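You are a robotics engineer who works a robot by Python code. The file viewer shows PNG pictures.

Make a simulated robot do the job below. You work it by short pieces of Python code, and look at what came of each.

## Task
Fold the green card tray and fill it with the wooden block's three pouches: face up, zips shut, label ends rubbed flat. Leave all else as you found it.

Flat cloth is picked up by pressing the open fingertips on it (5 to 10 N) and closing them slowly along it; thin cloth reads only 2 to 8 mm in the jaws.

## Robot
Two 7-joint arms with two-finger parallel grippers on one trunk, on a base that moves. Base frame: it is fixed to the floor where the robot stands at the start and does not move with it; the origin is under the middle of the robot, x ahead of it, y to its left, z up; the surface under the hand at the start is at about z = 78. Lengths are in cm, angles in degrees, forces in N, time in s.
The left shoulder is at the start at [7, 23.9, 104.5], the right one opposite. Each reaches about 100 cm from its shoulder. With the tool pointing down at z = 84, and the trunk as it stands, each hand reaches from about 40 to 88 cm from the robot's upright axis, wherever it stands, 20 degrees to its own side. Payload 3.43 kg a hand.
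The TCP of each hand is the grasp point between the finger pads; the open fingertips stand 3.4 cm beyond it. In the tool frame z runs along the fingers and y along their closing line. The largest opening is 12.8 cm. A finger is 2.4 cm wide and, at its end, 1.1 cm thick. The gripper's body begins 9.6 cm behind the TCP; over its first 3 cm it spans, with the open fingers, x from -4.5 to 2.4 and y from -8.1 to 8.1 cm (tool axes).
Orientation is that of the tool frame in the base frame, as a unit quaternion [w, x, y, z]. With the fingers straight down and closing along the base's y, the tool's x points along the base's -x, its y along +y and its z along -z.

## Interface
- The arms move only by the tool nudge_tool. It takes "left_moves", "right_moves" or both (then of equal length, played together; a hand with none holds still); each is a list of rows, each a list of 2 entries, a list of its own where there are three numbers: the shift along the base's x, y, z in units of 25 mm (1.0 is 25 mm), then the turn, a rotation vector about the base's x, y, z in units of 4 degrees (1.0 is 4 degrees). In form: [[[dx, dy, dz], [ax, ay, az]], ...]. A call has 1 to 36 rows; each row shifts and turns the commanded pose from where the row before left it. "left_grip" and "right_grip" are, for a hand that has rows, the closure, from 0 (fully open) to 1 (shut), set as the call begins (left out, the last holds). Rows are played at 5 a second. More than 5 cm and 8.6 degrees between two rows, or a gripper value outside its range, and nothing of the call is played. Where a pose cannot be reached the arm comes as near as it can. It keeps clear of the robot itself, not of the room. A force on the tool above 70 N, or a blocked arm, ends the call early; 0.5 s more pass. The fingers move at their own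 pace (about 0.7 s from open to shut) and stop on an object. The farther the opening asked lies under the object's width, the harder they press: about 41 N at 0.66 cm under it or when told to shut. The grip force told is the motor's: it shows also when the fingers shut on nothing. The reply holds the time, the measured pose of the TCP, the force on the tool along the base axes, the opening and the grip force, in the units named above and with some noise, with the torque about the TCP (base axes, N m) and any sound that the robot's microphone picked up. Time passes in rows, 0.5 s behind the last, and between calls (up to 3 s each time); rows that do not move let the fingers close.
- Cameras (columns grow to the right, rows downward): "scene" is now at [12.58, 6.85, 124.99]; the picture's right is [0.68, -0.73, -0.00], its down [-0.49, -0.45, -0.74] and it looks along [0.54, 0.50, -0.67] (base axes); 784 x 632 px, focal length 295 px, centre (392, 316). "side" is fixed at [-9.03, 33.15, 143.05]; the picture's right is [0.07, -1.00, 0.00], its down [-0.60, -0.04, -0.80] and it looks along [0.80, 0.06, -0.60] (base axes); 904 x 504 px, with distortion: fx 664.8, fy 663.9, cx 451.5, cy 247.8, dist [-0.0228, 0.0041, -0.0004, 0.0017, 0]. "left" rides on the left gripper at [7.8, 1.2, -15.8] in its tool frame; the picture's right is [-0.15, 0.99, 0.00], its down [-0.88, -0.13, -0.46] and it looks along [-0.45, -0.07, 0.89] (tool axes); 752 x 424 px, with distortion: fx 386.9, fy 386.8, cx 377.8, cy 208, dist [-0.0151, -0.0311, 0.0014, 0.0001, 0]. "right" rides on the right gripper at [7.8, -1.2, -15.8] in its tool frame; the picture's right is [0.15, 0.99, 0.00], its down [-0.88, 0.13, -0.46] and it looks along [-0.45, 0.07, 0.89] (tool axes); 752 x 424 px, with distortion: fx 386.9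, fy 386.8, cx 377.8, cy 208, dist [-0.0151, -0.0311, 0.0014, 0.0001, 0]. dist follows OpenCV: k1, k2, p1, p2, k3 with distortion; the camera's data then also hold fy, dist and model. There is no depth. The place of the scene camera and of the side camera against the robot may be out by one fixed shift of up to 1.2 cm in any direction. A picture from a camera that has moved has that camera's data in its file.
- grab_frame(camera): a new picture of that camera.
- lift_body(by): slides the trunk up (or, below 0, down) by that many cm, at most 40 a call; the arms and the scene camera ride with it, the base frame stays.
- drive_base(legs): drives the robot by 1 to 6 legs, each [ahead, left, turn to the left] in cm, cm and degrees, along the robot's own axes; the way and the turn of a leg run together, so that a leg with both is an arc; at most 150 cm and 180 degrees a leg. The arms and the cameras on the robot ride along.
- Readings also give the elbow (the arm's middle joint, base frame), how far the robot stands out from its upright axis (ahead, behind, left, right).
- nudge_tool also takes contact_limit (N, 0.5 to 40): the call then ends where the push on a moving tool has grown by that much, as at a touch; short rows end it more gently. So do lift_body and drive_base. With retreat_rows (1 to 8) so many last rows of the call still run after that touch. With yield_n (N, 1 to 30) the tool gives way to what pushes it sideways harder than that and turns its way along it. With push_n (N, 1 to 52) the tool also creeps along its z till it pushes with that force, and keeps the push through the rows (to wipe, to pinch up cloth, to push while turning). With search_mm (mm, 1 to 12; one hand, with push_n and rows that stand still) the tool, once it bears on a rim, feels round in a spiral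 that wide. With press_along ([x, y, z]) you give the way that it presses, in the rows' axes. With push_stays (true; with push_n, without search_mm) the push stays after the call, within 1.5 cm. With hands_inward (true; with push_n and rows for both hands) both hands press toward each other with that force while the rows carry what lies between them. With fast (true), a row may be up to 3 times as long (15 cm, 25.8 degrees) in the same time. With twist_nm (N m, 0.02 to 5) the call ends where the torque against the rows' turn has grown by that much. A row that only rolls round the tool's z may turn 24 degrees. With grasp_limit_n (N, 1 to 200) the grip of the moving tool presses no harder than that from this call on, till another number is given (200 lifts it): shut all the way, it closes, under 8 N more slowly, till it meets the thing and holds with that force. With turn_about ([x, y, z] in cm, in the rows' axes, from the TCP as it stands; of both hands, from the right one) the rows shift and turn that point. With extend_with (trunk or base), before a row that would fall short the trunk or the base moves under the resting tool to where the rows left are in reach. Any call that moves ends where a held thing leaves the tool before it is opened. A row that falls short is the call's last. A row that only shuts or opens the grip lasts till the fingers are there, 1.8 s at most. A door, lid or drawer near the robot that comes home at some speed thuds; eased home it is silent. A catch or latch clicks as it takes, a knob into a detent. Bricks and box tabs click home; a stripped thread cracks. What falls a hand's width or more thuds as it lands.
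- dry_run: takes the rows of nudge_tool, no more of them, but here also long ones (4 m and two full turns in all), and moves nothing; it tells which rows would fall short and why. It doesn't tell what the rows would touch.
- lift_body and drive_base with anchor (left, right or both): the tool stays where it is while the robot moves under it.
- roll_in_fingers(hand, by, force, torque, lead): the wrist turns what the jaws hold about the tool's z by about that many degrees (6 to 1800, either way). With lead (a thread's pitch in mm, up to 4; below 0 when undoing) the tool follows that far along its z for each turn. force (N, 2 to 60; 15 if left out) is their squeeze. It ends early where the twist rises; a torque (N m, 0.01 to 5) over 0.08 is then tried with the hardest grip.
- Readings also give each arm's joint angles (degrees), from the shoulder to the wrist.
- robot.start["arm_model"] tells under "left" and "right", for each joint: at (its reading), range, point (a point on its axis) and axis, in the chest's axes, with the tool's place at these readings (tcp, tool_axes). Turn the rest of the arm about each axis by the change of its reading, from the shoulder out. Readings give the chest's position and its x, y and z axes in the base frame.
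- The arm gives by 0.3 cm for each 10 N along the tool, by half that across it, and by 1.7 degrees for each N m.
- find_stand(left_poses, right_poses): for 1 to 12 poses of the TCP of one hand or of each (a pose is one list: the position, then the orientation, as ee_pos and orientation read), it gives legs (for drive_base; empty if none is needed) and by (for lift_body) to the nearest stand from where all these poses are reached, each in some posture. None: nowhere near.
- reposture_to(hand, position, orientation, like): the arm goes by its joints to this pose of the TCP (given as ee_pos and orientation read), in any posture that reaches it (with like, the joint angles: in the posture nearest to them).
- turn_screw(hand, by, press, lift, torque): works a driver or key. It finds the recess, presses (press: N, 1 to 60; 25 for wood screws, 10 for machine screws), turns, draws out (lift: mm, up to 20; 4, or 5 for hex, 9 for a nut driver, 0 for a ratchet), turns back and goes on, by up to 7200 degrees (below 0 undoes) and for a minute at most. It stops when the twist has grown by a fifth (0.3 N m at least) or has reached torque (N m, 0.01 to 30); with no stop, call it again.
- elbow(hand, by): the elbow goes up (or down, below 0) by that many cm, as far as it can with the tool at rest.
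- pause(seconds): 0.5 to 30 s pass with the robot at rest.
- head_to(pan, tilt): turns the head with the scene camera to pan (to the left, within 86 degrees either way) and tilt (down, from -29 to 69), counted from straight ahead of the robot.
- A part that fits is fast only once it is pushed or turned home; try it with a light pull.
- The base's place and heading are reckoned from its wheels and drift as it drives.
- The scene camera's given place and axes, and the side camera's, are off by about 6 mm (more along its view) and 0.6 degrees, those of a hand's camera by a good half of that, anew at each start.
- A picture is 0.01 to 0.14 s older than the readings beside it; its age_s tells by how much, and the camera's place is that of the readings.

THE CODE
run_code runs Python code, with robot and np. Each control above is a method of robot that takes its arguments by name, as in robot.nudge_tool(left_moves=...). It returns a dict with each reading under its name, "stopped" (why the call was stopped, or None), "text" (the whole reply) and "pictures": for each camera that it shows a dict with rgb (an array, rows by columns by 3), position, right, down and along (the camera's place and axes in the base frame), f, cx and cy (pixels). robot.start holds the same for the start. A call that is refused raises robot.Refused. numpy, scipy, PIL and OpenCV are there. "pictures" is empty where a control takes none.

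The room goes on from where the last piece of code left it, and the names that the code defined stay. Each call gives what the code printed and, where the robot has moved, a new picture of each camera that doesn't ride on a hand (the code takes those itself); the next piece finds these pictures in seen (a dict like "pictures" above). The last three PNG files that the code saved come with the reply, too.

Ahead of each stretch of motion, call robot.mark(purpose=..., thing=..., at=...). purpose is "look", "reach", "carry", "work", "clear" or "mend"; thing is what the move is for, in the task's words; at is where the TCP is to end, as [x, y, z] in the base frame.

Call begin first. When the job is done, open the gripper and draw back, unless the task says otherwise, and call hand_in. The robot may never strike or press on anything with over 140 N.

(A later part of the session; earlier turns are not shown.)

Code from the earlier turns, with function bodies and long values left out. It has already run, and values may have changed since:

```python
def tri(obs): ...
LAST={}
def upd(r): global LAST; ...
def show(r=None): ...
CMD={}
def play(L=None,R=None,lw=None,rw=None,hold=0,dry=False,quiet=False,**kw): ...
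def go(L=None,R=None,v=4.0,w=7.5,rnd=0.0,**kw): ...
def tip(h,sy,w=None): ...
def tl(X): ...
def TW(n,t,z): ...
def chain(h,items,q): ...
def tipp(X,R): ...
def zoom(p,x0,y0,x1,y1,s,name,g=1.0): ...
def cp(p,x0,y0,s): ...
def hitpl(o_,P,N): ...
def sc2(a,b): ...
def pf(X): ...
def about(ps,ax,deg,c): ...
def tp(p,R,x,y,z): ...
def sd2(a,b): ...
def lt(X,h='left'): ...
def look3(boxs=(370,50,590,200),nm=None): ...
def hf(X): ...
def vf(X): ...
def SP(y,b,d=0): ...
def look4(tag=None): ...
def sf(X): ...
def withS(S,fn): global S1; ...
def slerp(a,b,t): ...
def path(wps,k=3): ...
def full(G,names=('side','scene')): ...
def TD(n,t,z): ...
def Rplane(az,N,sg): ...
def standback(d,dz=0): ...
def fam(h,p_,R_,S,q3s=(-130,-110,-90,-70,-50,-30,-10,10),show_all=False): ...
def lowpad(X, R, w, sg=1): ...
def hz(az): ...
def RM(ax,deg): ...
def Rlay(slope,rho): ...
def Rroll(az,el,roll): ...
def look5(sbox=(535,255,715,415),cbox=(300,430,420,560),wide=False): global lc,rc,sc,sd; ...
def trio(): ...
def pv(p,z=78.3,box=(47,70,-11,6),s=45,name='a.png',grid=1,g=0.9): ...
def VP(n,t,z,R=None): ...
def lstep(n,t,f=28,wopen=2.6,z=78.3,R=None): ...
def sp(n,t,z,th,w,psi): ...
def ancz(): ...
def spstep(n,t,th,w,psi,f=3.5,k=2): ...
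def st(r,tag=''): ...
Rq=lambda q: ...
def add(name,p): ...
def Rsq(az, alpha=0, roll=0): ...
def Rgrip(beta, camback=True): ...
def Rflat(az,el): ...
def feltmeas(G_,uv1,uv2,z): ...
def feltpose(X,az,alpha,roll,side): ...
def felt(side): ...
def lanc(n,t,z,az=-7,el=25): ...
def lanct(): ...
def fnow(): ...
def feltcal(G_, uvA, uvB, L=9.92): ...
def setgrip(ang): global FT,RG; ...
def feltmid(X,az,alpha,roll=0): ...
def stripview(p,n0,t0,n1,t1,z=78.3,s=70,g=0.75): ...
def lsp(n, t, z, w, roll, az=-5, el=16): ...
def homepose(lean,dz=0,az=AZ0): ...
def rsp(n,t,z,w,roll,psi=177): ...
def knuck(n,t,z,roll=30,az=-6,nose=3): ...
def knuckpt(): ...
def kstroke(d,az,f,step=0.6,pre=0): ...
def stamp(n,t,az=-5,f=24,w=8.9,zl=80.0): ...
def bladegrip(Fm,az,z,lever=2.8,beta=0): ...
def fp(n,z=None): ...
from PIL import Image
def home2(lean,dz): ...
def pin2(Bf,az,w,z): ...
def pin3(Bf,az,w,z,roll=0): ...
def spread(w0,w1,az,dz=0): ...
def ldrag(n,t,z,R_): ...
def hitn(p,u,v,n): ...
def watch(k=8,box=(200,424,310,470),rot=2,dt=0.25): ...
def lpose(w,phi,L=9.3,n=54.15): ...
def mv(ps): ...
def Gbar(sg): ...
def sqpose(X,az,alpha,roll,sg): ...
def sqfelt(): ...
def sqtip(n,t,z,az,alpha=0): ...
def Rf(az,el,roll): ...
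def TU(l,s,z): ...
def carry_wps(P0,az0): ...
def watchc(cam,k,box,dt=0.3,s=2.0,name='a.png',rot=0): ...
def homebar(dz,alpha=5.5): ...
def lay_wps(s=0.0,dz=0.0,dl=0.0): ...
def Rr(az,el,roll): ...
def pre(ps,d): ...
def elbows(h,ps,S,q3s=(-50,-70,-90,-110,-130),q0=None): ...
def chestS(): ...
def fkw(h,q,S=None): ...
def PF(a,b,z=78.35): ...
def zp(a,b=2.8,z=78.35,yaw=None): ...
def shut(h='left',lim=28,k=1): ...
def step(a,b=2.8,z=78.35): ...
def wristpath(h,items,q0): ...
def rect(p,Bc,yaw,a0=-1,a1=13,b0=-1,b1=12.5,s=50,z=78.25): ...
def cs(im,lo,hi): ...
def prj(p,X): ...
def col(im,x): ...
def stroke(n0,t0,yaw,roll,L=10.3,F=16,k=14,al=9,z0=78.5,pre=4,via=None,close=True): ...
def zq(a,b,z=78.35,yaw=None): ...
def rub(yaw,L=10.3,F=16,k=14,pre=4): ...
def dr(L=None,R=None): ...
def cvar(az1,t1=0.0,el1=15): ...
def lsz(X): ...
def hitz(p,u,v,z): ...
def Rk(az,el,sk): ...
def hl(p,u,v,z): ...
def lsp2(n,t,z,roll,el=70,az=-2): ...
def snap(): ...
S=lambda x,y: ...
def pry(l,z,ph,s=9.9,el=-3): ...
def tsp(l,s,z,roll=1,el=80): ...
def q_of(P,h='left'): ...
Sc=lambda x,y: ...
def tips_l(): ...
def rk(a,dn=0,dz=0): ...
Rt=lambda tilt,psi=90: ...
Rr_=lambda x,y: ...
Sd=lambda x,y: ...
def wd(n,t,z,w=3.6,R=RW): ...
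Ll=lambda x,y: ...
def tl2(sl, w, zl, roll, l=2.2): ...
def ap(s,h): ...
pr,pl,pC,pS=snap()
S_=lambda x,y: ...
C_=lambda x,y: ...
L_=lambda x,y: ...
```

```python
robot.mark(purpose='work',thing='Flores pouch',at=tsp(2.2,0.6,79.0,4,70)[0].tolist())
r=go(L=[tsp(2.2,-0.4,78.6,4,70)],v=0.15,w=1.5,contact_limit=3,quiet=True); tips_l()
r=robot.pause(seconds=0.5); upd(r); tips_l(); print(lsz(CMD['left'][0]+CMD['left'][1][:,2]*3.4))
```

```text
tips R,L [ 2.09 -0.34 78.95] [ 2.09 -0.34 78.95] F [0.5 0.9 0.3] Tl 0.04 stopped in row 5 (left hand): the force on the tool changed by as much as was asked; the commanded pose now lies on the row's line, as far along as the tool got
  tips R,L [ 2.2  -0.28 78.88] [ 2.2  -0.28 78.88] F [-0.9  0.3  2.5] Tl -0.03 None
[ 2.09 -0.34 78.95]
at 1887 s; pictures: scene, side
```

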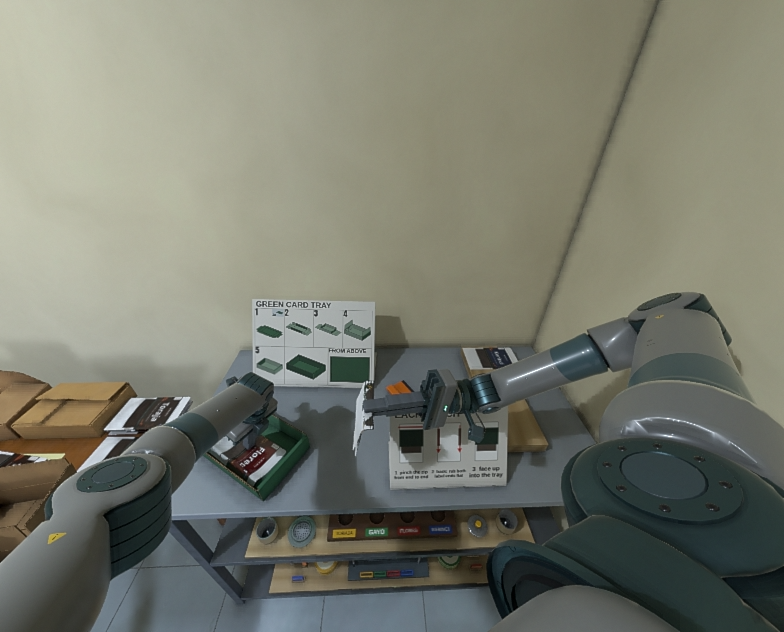

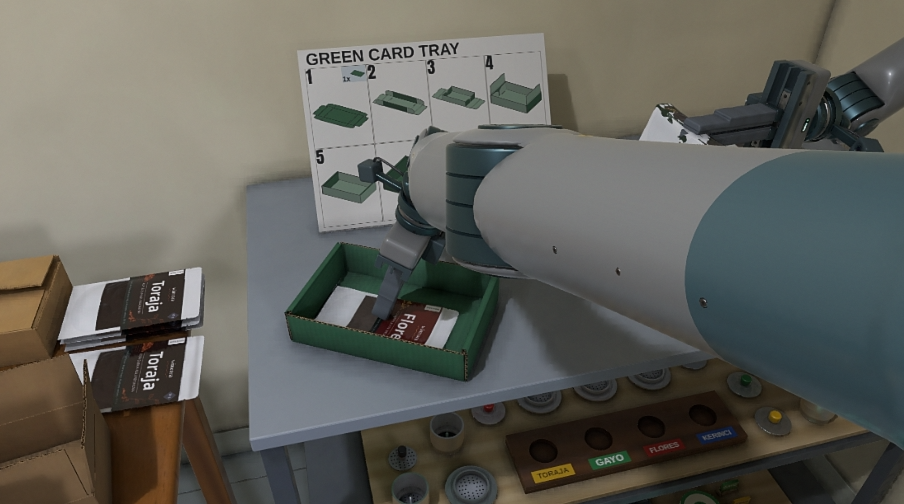

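```python
for i in range(3):
    pr,pl,pC,pS=snap()
    Image.fromarray(pl['rgb']).crop((150,0,650,360)).resize((1000,720),Image.LANCZOS).save('abc'[i]+'.png')
    if i<2: upd(robot.pause(seconds=1.0))
```

```text
at 1897 s; pictures: scene, side, a.png, b.png, c.png
```

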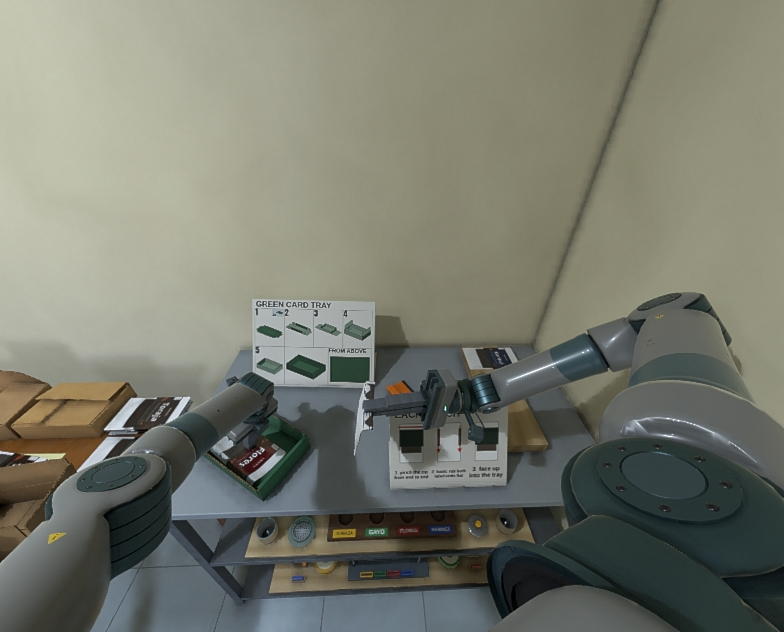

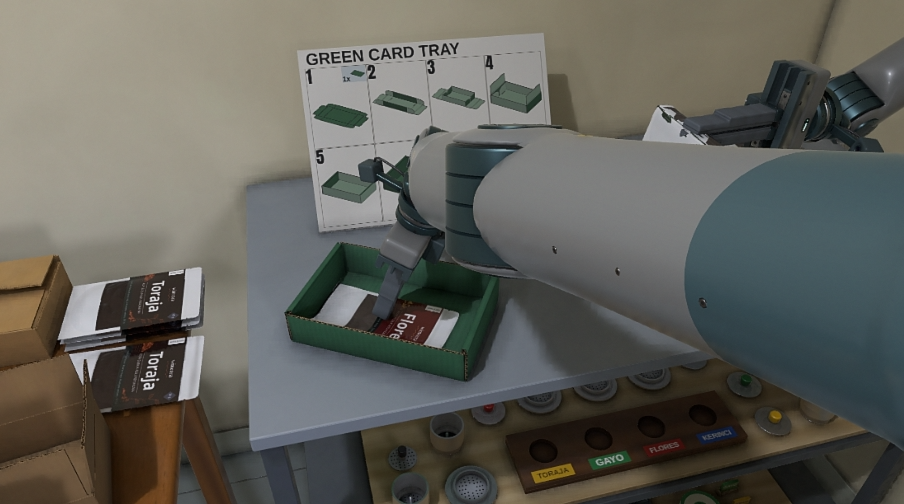

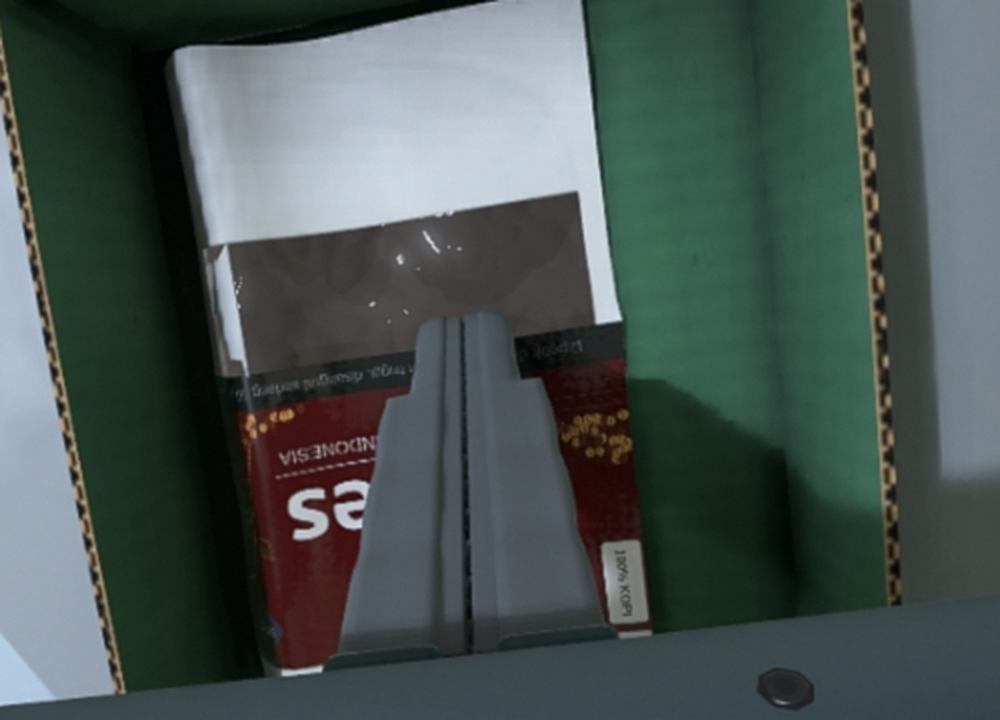

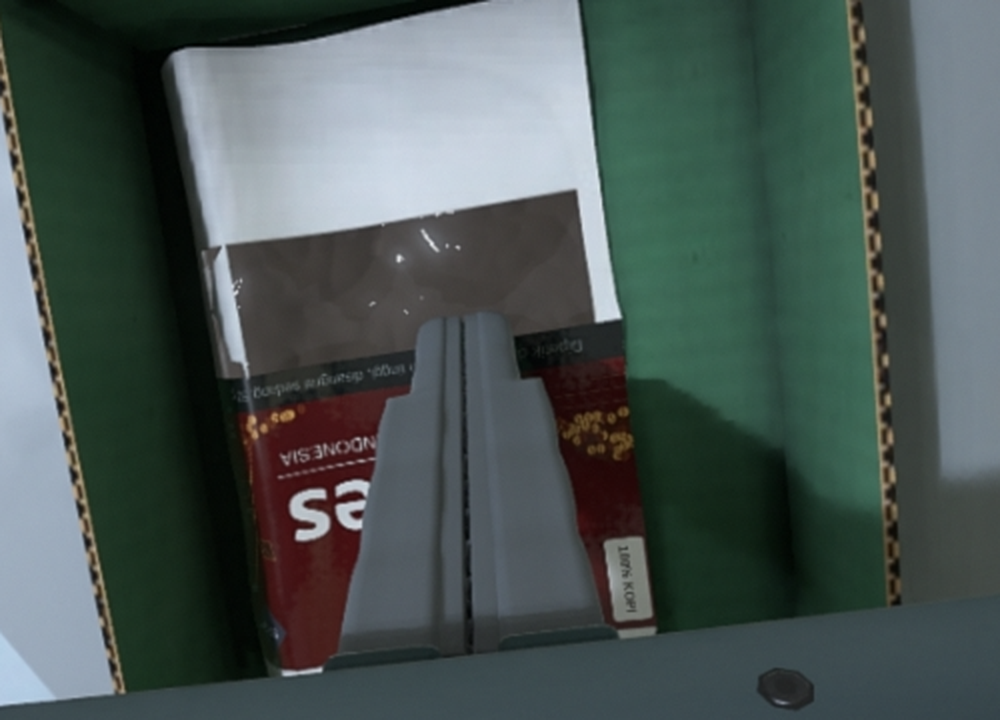

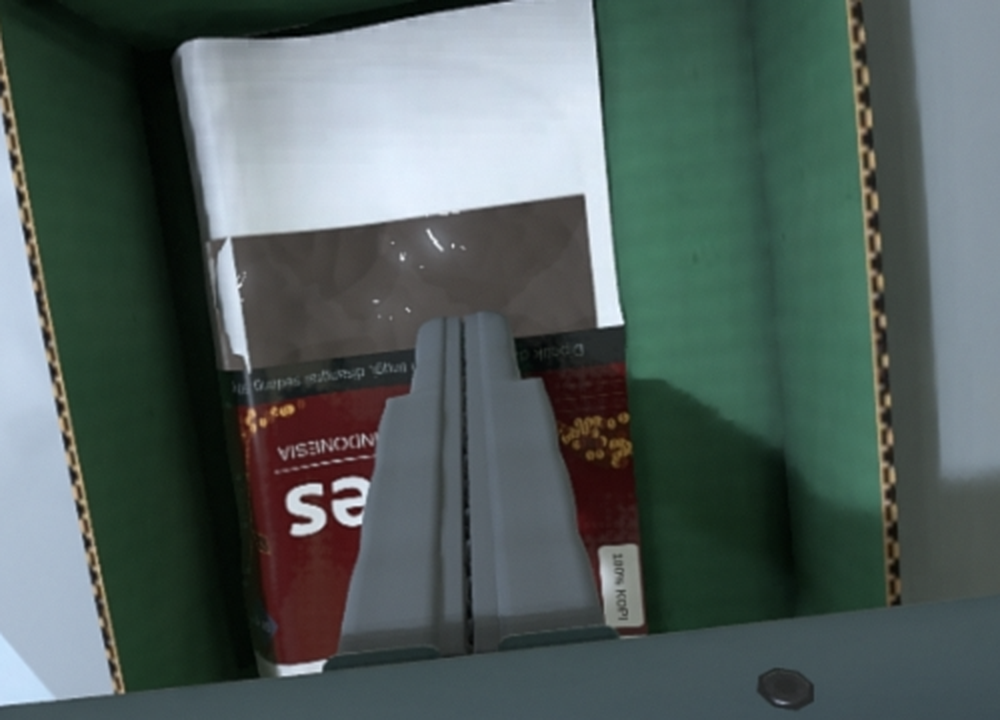

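```python
def pin(sR,w,roll,zR,l=2.2): return tsp(l,sR+w/2*np.cos(np.radians(roll)),zR+w/2*np.sin(np.radians(roll)),roll,70)
CMD['left']=pin(-0.3,0,4,78.88)
robot.mark(purpose='work',thing='Flores pouch',at=pin(-1.5,3.2,4,78.88)[0].tolist())
r=play(L=[pin(-1.05,1.5,4,78.88)],lw=1.5,quiet=True); tips_l()
r=play(L=[pin(-1.8,3.0,4,78.88)],lw=3.0,hold=1,quiet=True); tips_l()
pr,pl,pC,pS=snap()
Image.fromarray(pl['rgb']).crop((150,0,650,360)).resize((1000,720),Image.LANCZOS).save('a.png')
zoom(pC,195,420,295,500,10,'c.png',0.7)
```

```text
tips R,L [ 2.09 -0.96 78.87] [ 2.09  0.54 78.94] F [-0.2  0.5  2.3] Tl -0.03 None
  tips R,L [ 2.04 -1.74 78.89] [ 2.04  1.23 79.05] F [-0.2 -1.2  0.5] Tl -0.01 None
at 1900 s; pictures: scene, side, a.png, c.png
```

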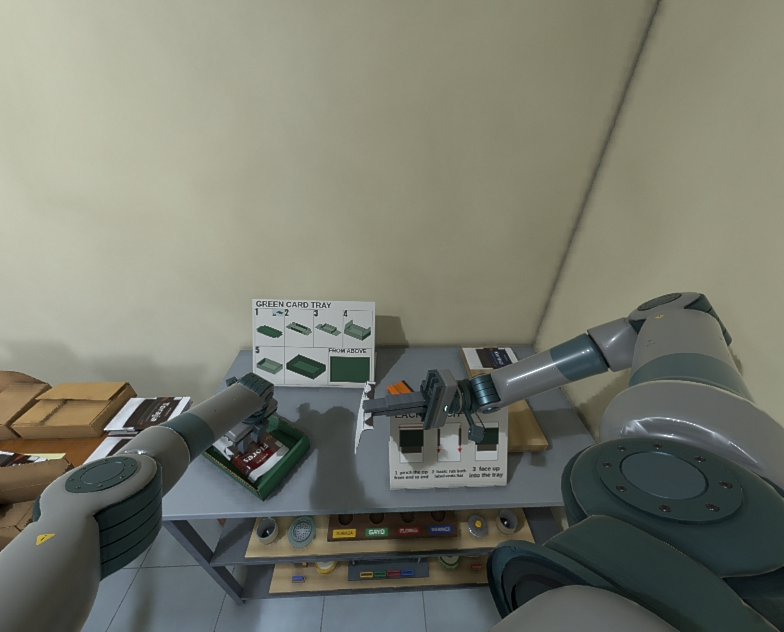

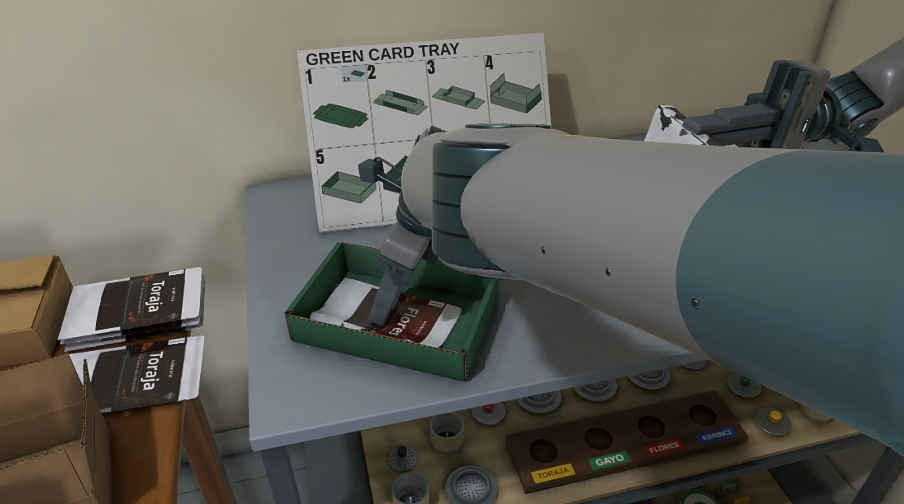

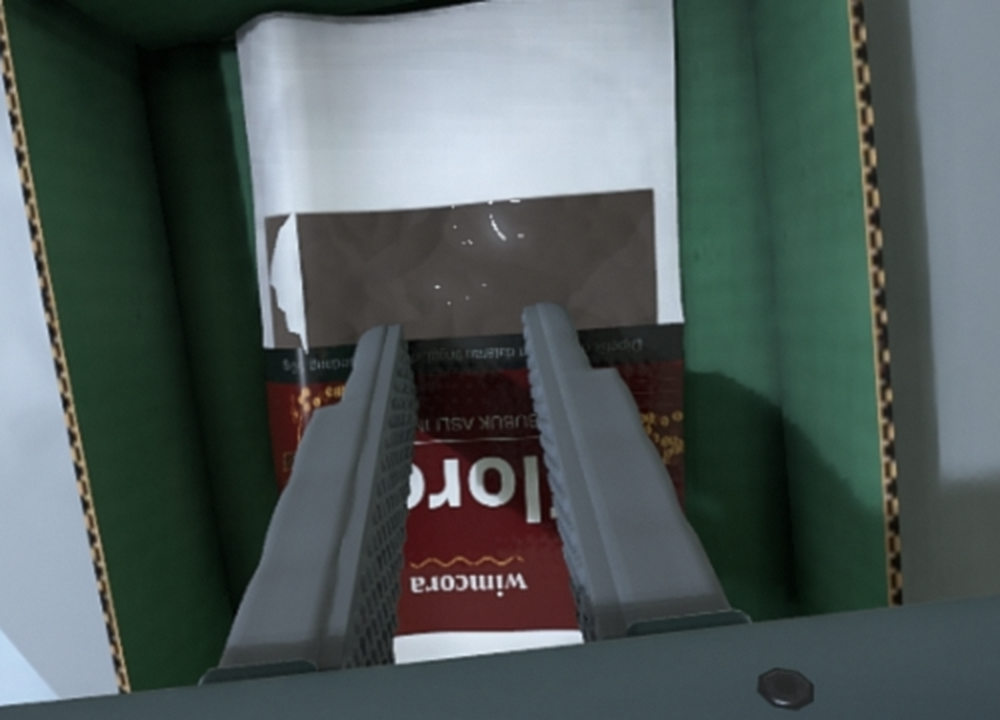

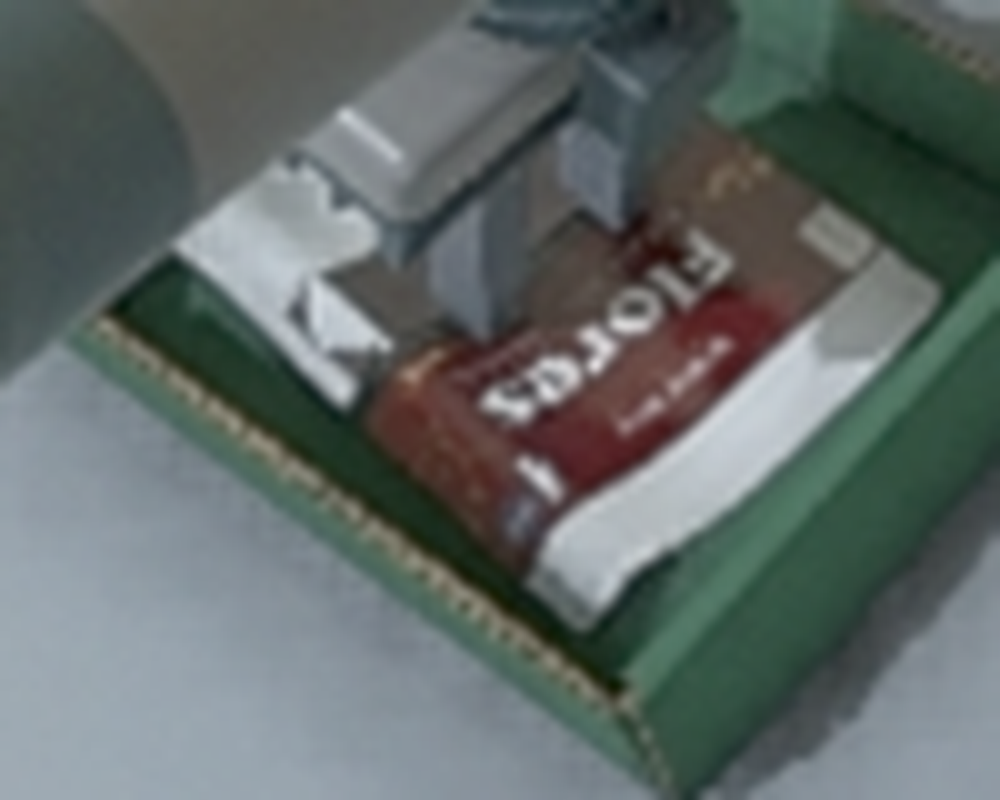

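```python
for sR,w,ro in [(-2.1,3.8,4),(-2.3,4.6,3),(-2.4,5.4,2),(-2.4,6.0,1.2)]:
    r=play(L=[pin(sR,w,ro,78.84)],lw=w,quiet=True); tips_l()
pr,pl,pC,pS=snap()
Image.fromarray(pl['rgb']).crop((150,0,650,360)).resize((1000,720),Image.LANCZOS).save('a.png')
zoom(pC,195,420,295,500,10,'c.png',0.7)
```

```text
tips R,L [ 1.87 -2.04 78.92] [ 1.88  1.76 79.13] F [ 0.5 -0.4 -0.3] Tl -0.0 None
  tips R,L [ 1.94 -2.18 79.05] [ 1.95  2.42 79.23] F [ 0.4 -0.4  0.9] Tl -0.02 None
  tips R,L [ 1.92 -2.15 78.88] [ 1.91  3.25 78.99] F [-0.2 -0.3  0.5] Tl -0.03 None
  tips R,L [ 1.98 -2.23 78.9 ] [ 1.98  3.75 78.94] F [-0.4  0.5  0.1] Tl 0.01 None
at 1910 s; pictures: scene, side, a.png, c.png
```

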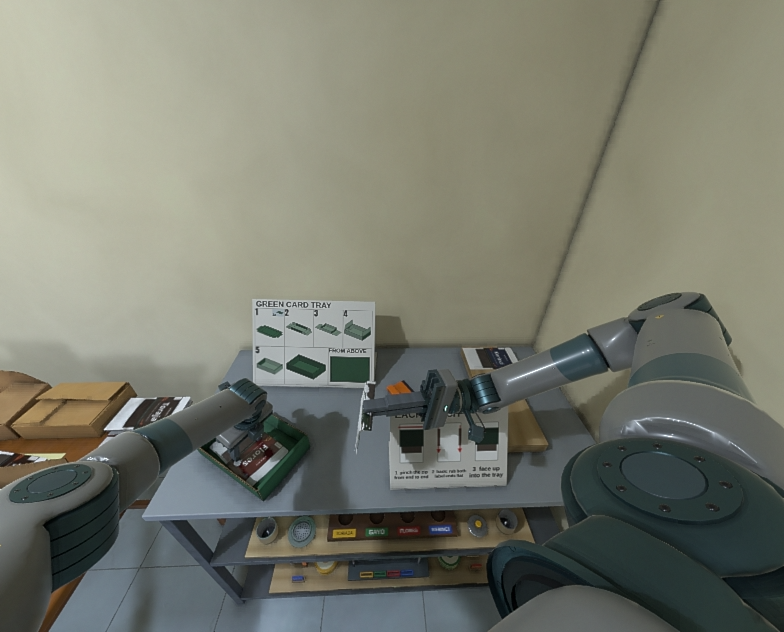

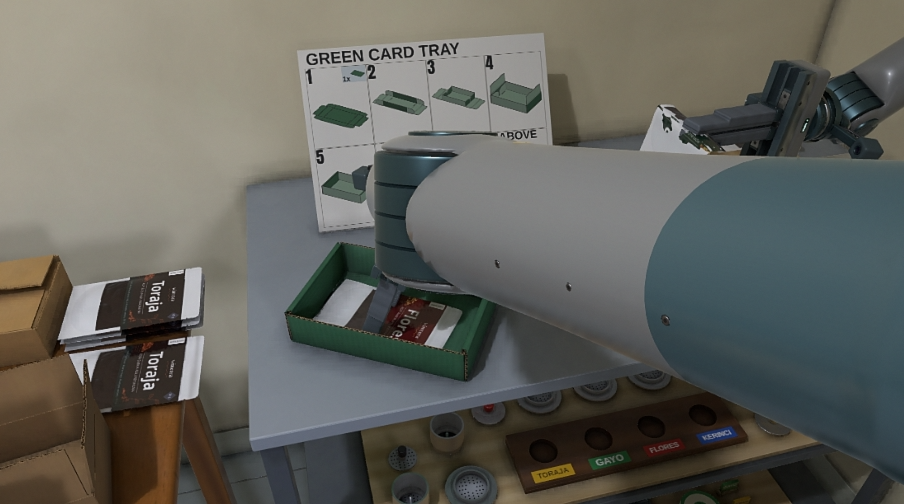

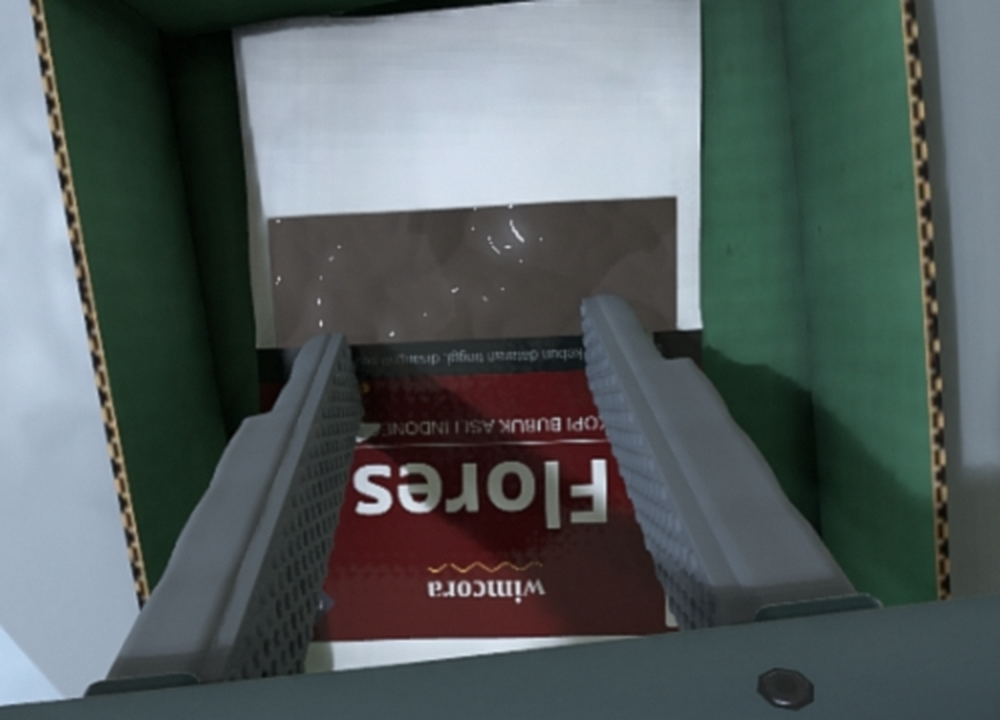

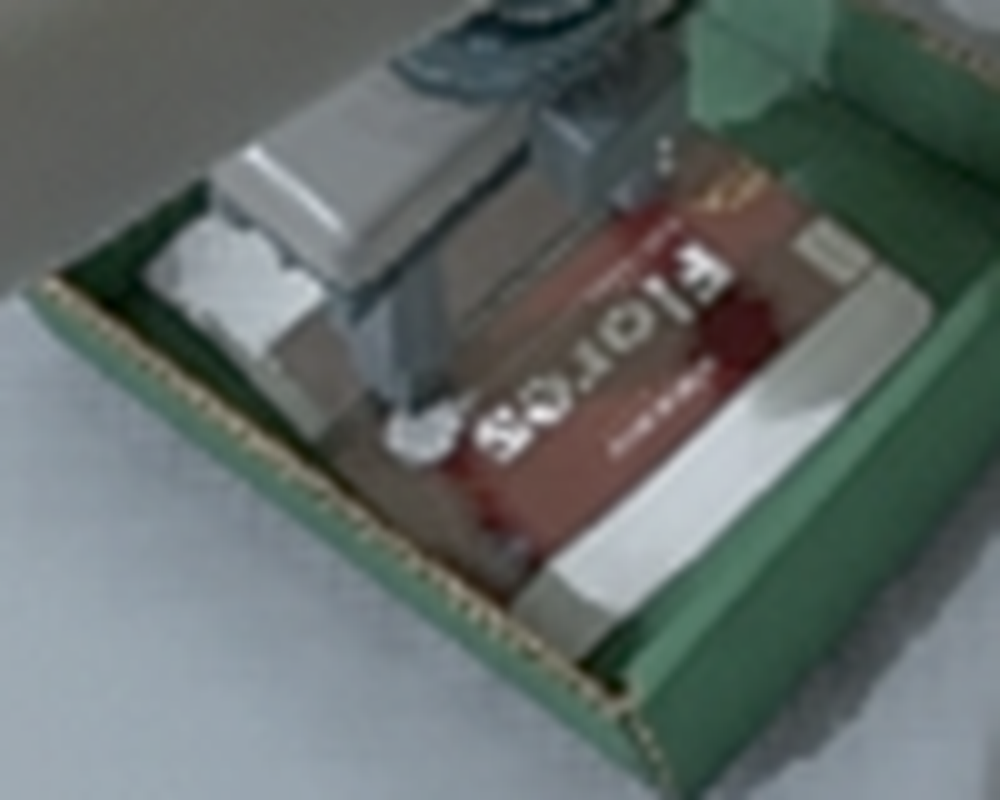

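```python
r=play(L=[pin(-2.4,6.0,0.6,78.62)],hold=10,quiet=True); tips_l()
robot.mark(purpose='clear',thing='Flores pouch',at=pin(-2.4,6.0,0.6,81.5)[0].tolist())
r=go(L=[pin(-2.4,6.0,0.6,81.5)],v=0.17,hold=2,quiet=True); tips_l()
pr,pl,pC,pS=snap()
Image.fromarray(pl['rgb']).crop((150,0,650,360)).resize((1000,720),Image.LANCZOS).save('a.png')
zoom(pC,195,420,295,500,10,'c.png',0.7)
```

```text
tips R,L [ 2.12 -2.51 78.77] [ 2.13  3.47 78.77] F [0.1 0.  3.3] Tl -0.05 None
  tips R,L [ 2.06 -2.22 81.62] [ 2.07  3.76 81.63] F [0.1 0.  0.3] Tl 0.02 None
at 1921 s; pictures: scene, side, a.png, c.png
```

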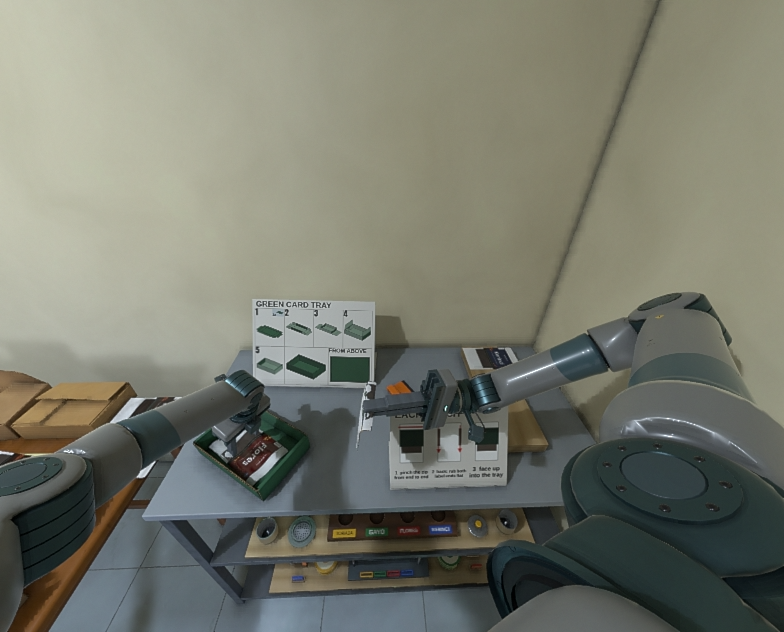

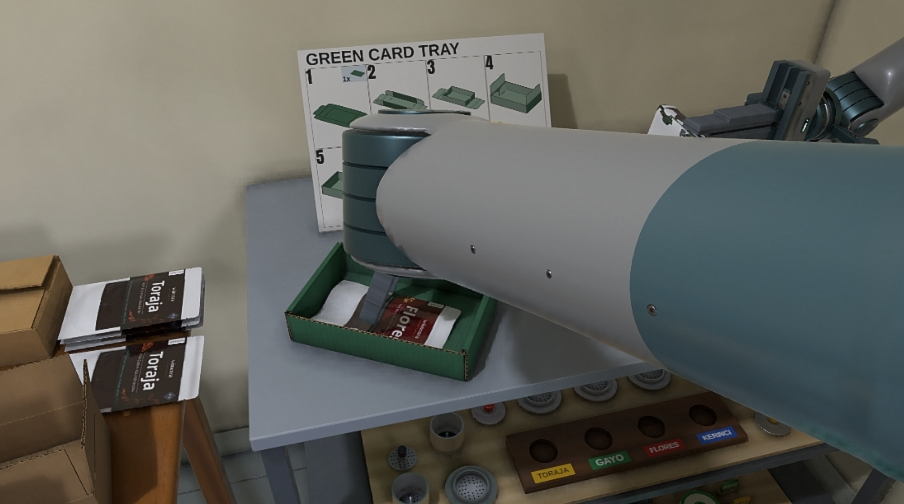

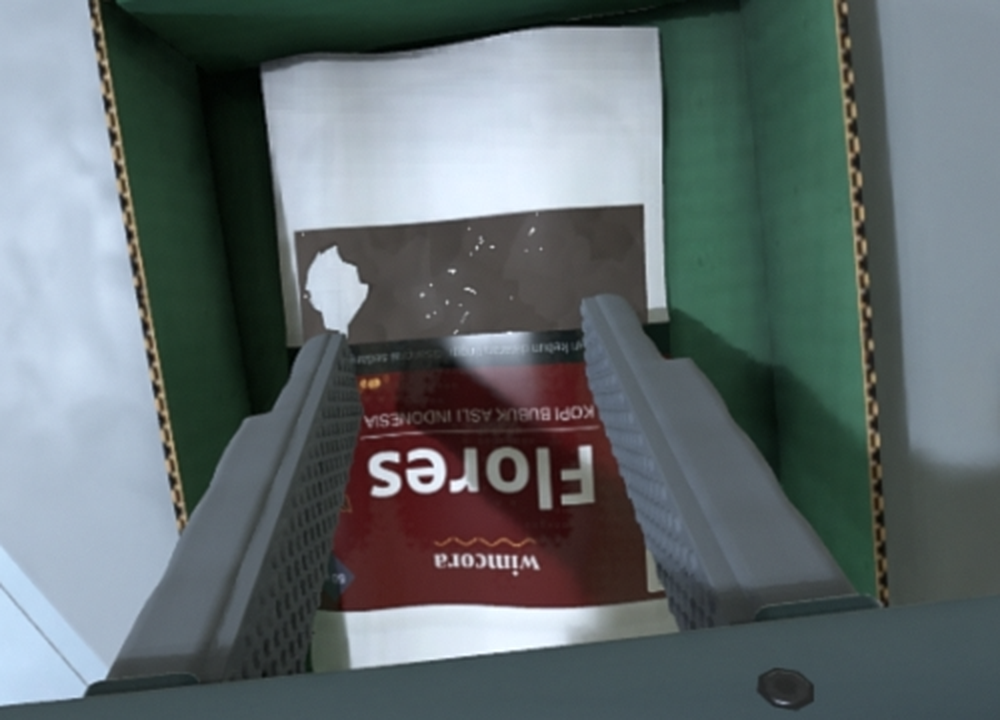

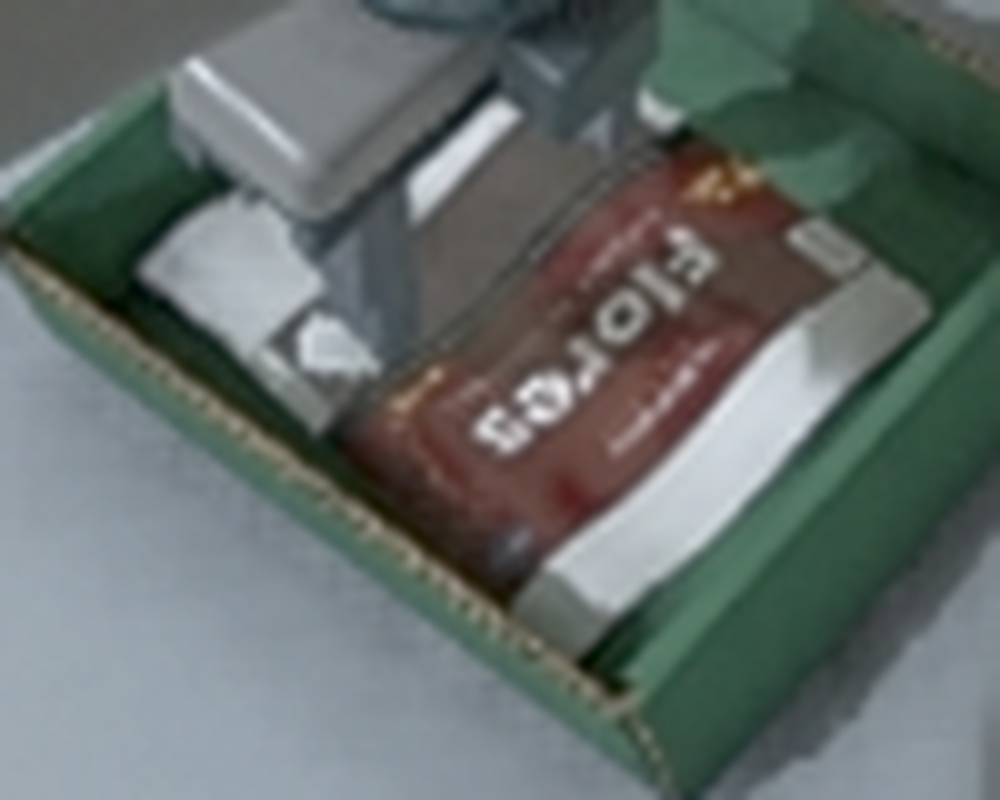

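```python
for nm,uv in [('LF',(262,65)),('RF',(658,28)),('Lb',(287,345)),('Rb',(668,322))]: print(nm,hl(pl,150+uv[0]/2,uv[1]/2,78.4).round(1))
Image.fromarray(pr['rgb']).resize((1504,848),Image.LANCZOS).save('a.png')
zoom(pC,335,365,415,465,9,'c.png',1.0)
zoom(pS,600,60,840,200,4,'b.png',1.0)
show()
print(tl(tip('right',1)),tl(tip('right',-1)),tl(np.array(pr['position'])))
```

```text
LF [11.5  5.7 78.4]
RF [10.7 -5.8 78.4]
Lb [ 3.2  6.3 78.4]
Rb [ 2.3 -5.1 78.4]
t 1919.7 stopped None
  left [59.09, 46.49, 84.82] [-0.107, 0.776, 0.607, 0.136] F [0.0, 0.1, 0.3] T [-0.03, 0.03, -0.01] w 5.98 g 0.1 q [  73.   -7. -109.   46.   67.  -64.  -91.] el [ 26.  37. 121.]
  right [59.07, 7.92, 109.61] [-0.19, -0.169, 0.646, 0.72] F [0.2, -0.8, -0.4] T [-0.02, 0.01, -0.02] w 0.19 g 6.3 q [  60.   82. -107.  116. -148.  -48.  -68.] el [ 71. -38. 130.]
  > left joints allow a turn about the tool's z of: [80.0, -290.0]
  > stops so far: 1, the hardest at 103 N
[ 57.98  -7.22 110.07] [ 57.98  -7.2  109.88] [ 54.09 -27.57 106.78]
at 1921 s; pictures: a.png, c.png, b.png
```

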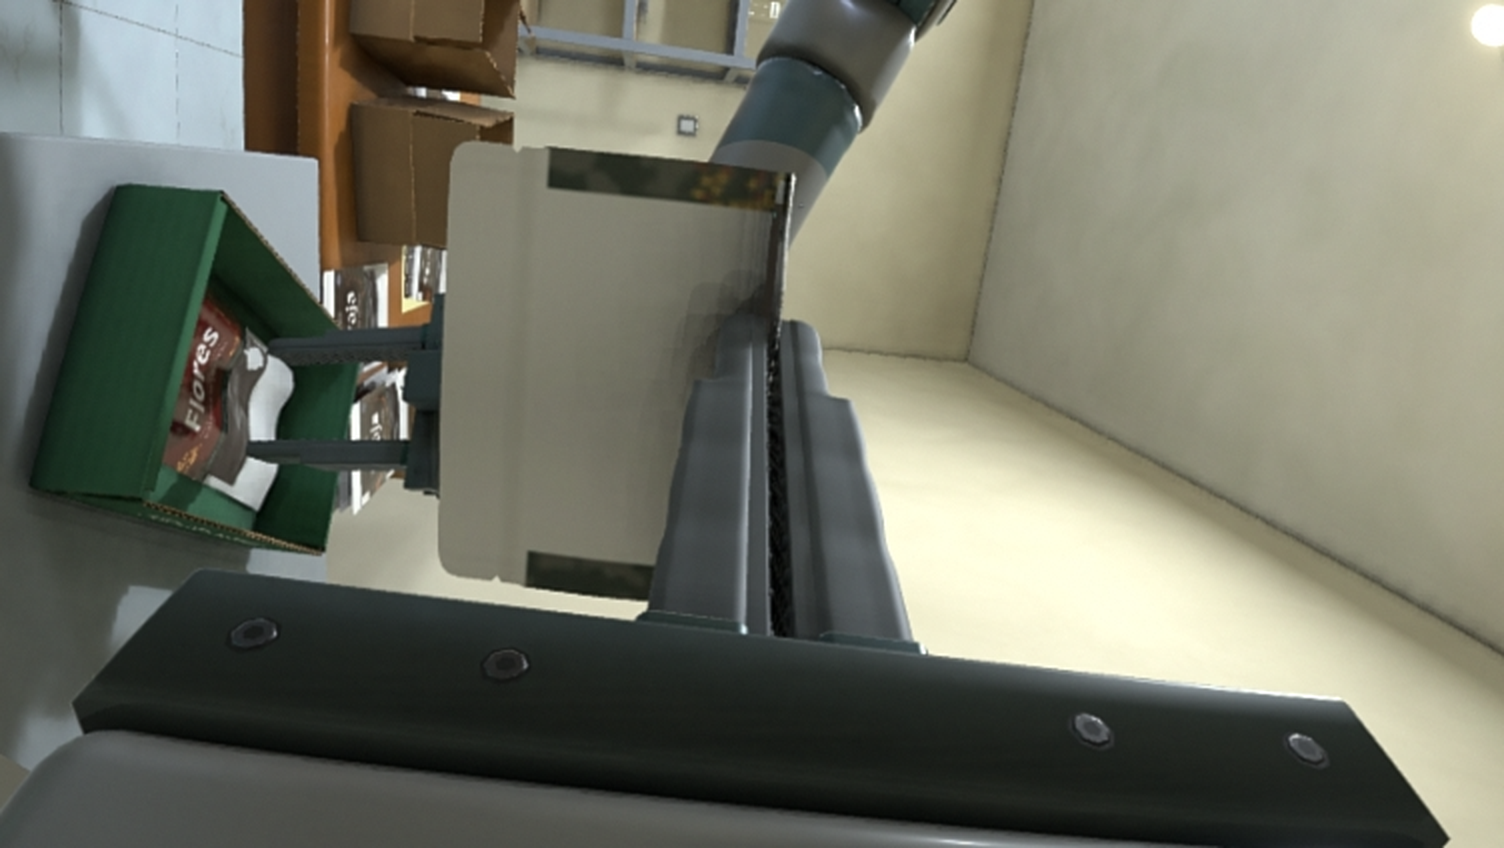

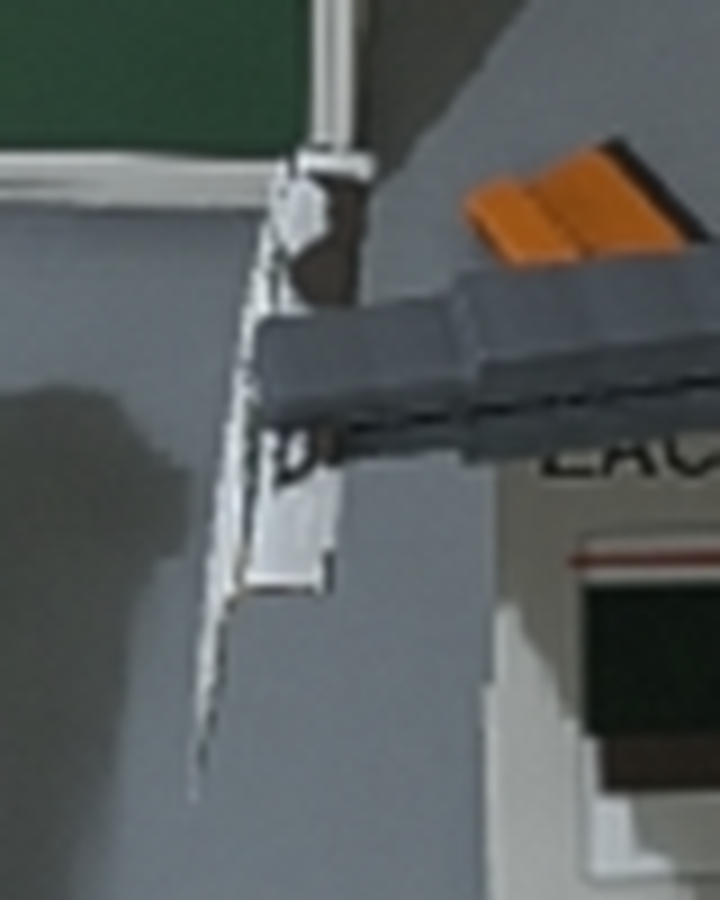

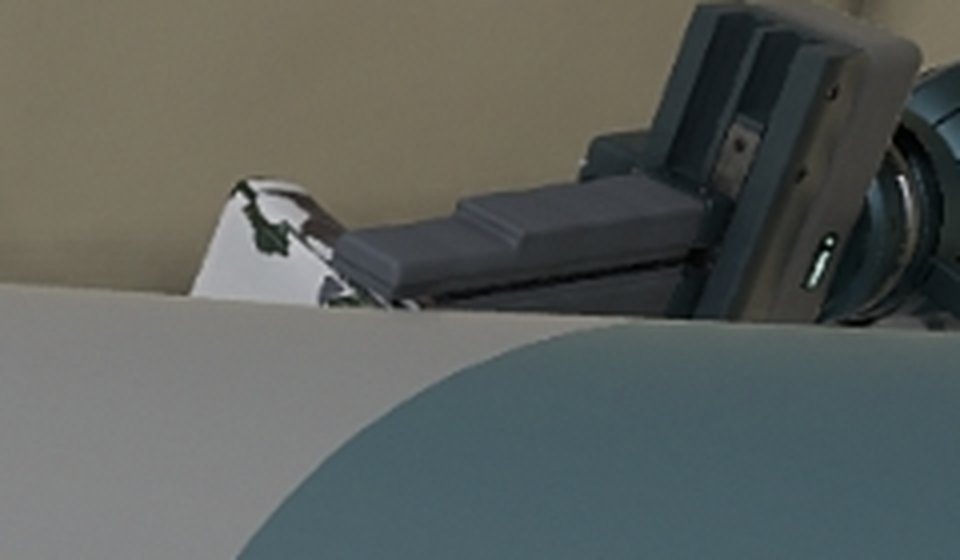

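```python
qL=np.array(LAST['left_joint angles']); qR=np.array(LAST['right_joint angles'])
print([ (j['range']) for j in robot.start['arm_model']['left']['joints']] if 'joints' in robot.start['arm_model']['left'] else robot.start['arm_model']['left'])
for az in (102,115):
  for z in (104,110):
    print('az',az,'z',z)
    Hh=TW(58,-7,z)
    chain('right',path([CMD['right'],tipp(Hh,Rr(az,-6,90)),tipp(Hh,Rr(az,-6,0))],2),qR)
    T_=Hh+hz(az)*4.2
    chain('left',path([CMD['left'],tipp(TU(0,1,92),Rf(40,60,240)),tipp(TW(60,18,101),Rf(-20,35,130)),tipp(T_+hz(az)*10,Rf(az-180,0,0)),tipp(T_,Rf(az-180,0,0))],2),qL)
```

```text
{'at': [91.26, 77.09, -58.44, 127.47, 111.45, -115.24, 55.32], 'range': [[-66.0, 170.0], [-23.0, 147.0], [-147.0, 147.0], [2.0, 144.0], [-164.0, 164.0], [-115.0, 115.0], [-172.0, 172.0]], 'point': [[6.61, 16.11, 0.09], [6.61, 23.72, 0.11], [9.49, 36.25, 0.21], [18.85, 64.86, 2.22], [26.57, 58.98, 7.92], [38.3, 41.92, 17.7], [38.33, 41.94, 12.2]], 'axis': [[0.0, -1.0, -0.0021], [-0.0256, -0.0021, 0.9997], [-0.2234, -0.9747, -0.0078], [0.5318, -0.1152, -0.839], [-0.5124, 0.745, -0.4271], [-0.822, -0.5694, -0.007], [-0.0062, -0.0034, 1.0]], 'slides': [False, False, False, False, False, False, False], 'tcp': [38.44, 42.0, -5.9], 'tool_axes': [[-1.0, -0.0006, -0.0062], [-0.0006, 1.0, 0.0034], [0.0062, 0.0034, -1.0]]}
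az 102 z 104
0.1      [  72.   78. -124.  113. -144.  -52.  -28.] e 0.00 mg 19 elbow [ 58. -56. 129.] wrist [ 64. -33. 104.]
0.2      [  70.   74. -126.  109. -141.  -56.   13.] e 0.00 mg 20 elbow [ 59. -54. 127.] wrist [ 64. -33. 101.]
1.1      [  70.   74. -126.  109. -141.  -56.   58.] e 0.00 mg 20 elbow [ 59. -54. 127.] wrist [ 64. -33. 101.]
1.2      [  70.   74. -126.  109. -141.  -56.  103.] e 0.00 mg 20 elbow [ 59. -54. 127.] wrist [ 64. -33. 101.]
0.1      [  78.   -1. -108.   63.   60.  -66.  -74.] e 0.00 mg 21 elbow [ 35.  32. 124.] wrist [ 63.  18. 111.]
0.2      [  81.    4. -106.   77.   53.  -69.  -58.] e 0.00 mg 26 elbow [ 33.  35. 126.] wrist [ 59.  17. 115.]
1.1      [ 74.  21. -92.  99.  50. -60. -35.] e 0.00 mg 43 elbow [ 24.  44. 122.] wrist [ 50.  23. 119.]
1.2      [ 55.  33. -74. 116.  38. -48. -10.] e 0.00 mg 27 elbow [ 12.  46. 113.] wrist [ 39.  26. 116.]
2.1      [ 50.  25. -57.  97.  94. -62. -11.] e 0.00 mg 46 elbow [ 16.  42. 110.] wrist [ 47.  32. 116.]
2.2      [ 39.  17. -49.  80. 127. -71.   6.] e 0.00 mg 36 elbow [ 16.  35. 103.] wrist [ 49.  33. 104.]
3.1      [ 38.  14. -52.  82. 124. -67.   8.] e 0.00 mg 36 elbow [ 17.  33. 102.] wrist [ 50.  28. 104.]
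3.2      [ 38.  10. -54.  82. 121. -62.  10.] e 0.00 mg 32 elbow [ 19.  31. 102.] wrist [ 52.  24. 104.]
az 102 z 110
0.1      [  79.   81. -126.  116. -145.  -50.  -24.] e 0.00 mg 18 elbow [ 57. -57. 130.] wrist [ 64. -33. 107.]
0.2      [  79.   80. -127.  116. -145.  -50.   20.] e 0.00 mg 18 elbow [ 57. -57. 130.] wrist [ 64. -33. 107.]
1.1      [  79.   80. -127.  116. -145.  -50.   65.] e 0.00 mg 18 elbow [ 57. -57. 130.] wrist [ 64. -33. 107.]
1.2      [  79.   80. -127.  116. -145.  -50.  110.] e 0.00 mg 18 elbow [ 57. -57. 130.] wrist [ 64. -33. 107.]
0.1      [  78.   -1. -108.   63.   60.  -66.  -74.] e 0.00 mg 21 elbow [ 35.  32. 124.] wrist [ 63.  18. 111.]
0.2      [  81.    4. -106.   77.   53.  -69.  -58.] e 0.00 mg 26 elbow [ 33.  35. 126.] wrist [ 59.  17. 115.]
1.1      [ 74.  21. -92.  99.  50. -60. -35.] e 0.00 mg 43 elbow [ 24.  44. 122.] wrist [ 50.  23. 119.]
1.2      [ 55.  33. -74. 116.  38. -48. -10.] e 0.00 mg 27 elbow [ 12.  46. 113.] wrist [ 39.  26. 116.]
2.1      [ 52.  26. -57.  99.  95. -63.  -8.] e 0.00 mg 44 elbow [ 16.  43. 111.] wrist [ 47.  32. 119.]
2.2      [ 43.  19. -49.  86. 128. -68.  14.] e 0.00 mg 35 elbow [ 16.  37. 105.] wrist [ 49.  33. 110.]
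3.1      [ 42.  15. -52.  88. 125. -63.  16.] e 0.00 mg 37 elbow [ 18.  35. 104.] wrist [ 50.  28. 110.]
3.2      [ 42.  11. -54.  89. 122. -59.  17.] e 0.00 mg 33 elbow [ 20.  33. 104.] wrist [ 52.  24. 110.]
az 115 z 104
0.1      [  80.   76. -129.  110. -151.  -54.  -19.] e 0.01 mg 12 elbow [ 59. -55. 129.] wrist [ 67. -33. 105.]
0.2      [  76.   69. -130.  100. -153.  -65.   26.] e 0.01 mg 10 elbow [ 62. -51. 128.] wrist [ 69. -31. 101.]
1.1      [  76.   69. -130.  100. -153.  -65.   71.] e 0.01 mg 10 elbow [ 62. -51. 128.] wrist [ 69. -31. 101.]
1.2      [  76.   69. -130.  100. -153.  -65.  116.] e 0.01 mg 10 elbow [ 62. -51. 128.] wrist [ 69. -31. 101.]
0.1      [  78.   -1. -108.   63.   60.  -66.  -74.] e 0.00 mg 21 elbow [ 35.  32. 124.] wrist [ 63.  18. 111.]
0.2      [  81.    4. -106.   77.   53.  -69.  -58.] e 0.00 mg 26 elbow [ 33.  35. 126.] wrist [ 59.  17. 115.]
1.1      [ 74.  21. -92.  99.  50. -60. -35.] e 0.00 mg 43 elbow [ 24.  44. 122.] wrist [ 50.  23. 119.]
1.2      [ 55.  33. -74. 116.  38. -48. -10.] e 0.00 mg 27 elbow [ 12.  46. 113.] wrist [ 39.  26. 116.]
2.1      [ 47.  30. -59. 106.  89. -52.  -4.] e 0.00 mg 37 elbow [ 12.  43. 109.] wrist [ 43.  31. 115.]
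2.2      [ 31.  25. -50.  99. 121. -51.  13.] e 0.00 mg 42 elbow [  8.  37. 101.] wrist [ 41.  30. 104.]
3.1      [ 32.  21. -53.  98. 118. -47.  15.] e 0.00 mg 43 elbow [ 10.  35. 100.] wrist [ 43.  26. 104.]
3.2      [ 33.  16. -56.  97. 114. -43.  17.] e 0.00 mg 38 elbow [ 13.  32. 100.] wrist [ 45.  21. 104.]
az 115 z 110
0.1      [  84.   79. -129.  113. -154.  -52.  -14.] e 0.01 mg 9 elbow [ 58. -56. 131.] wrist [ 67. -33. 108.]
0.2      [  85.   75. -131.  107. -156.  -60.   33.] e 0.01 mg 7 elbow [ 60. -54. 131.] wrist [ 69. -31. 107.]
1.1      [  85.   75. -131.  107. -156.  -60.   78.] e 0.01 mg 7 elbow [ 60. -54. 131.] wrist [ 69. -31. 107.]
1.2      [  85.   75. -131.  107. -156.  -60.  123.] e 0.01 mg 7 elbow [ 60. -54. 131.] wrist [ 69. -31. 107.]
0.1      [  78.   -1. -108.   63.   60.  -66.  -74.] e 0.00 mg 21 elbow [ 35.  32. 124.] wrist [ 63.  18. 111.]
0.2      [  81.    4. -106.   77.   53.  -69.  -58.] e 0.00 mg 26 elbow [ 33.  35. 126.] wrist [ 59.  17. 115.]
1.1      [ 74.  21. -92.  99.  50. -60. -35.] e 0.00 mg 43 elbow [ 24.  44. 122.] wrist [ 50.  23. 119.]
1.2      [ 55.  33. -74. 116.  38. -48. -10.] e 0.00 mg 27 elbow [ 12.  46. 113.] wrist [ 39.  26. 116.]
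2.1      [ 50.  30. -59. 108.  89. -53.  -0.] e 0.00 mg 35 elbow [ 12.  44. 111.] wrist [ 43.  31. 118.]
2.2      [ 35.  27. -50. 105. 120. -48.  21.] e 0.00 mg 38 elbow [  9.  39. 103.] wrist [ 41.  30. 110.]
3.1      [ 37.  22. -54. 105. 116. -43.  25.] e 0.00 mg 38 elbow [ 12.  37. 103.] wrist [ 43.  26. 110.]
3.2      [ 38.  17. -58. 103. 111. -40.  28.] e 0.00 mg 39 elbow [ 15.  35. 102.] wrist [ 45.  21. 110.]
at 1921 s; pictures: none, as the robot has not moved
```

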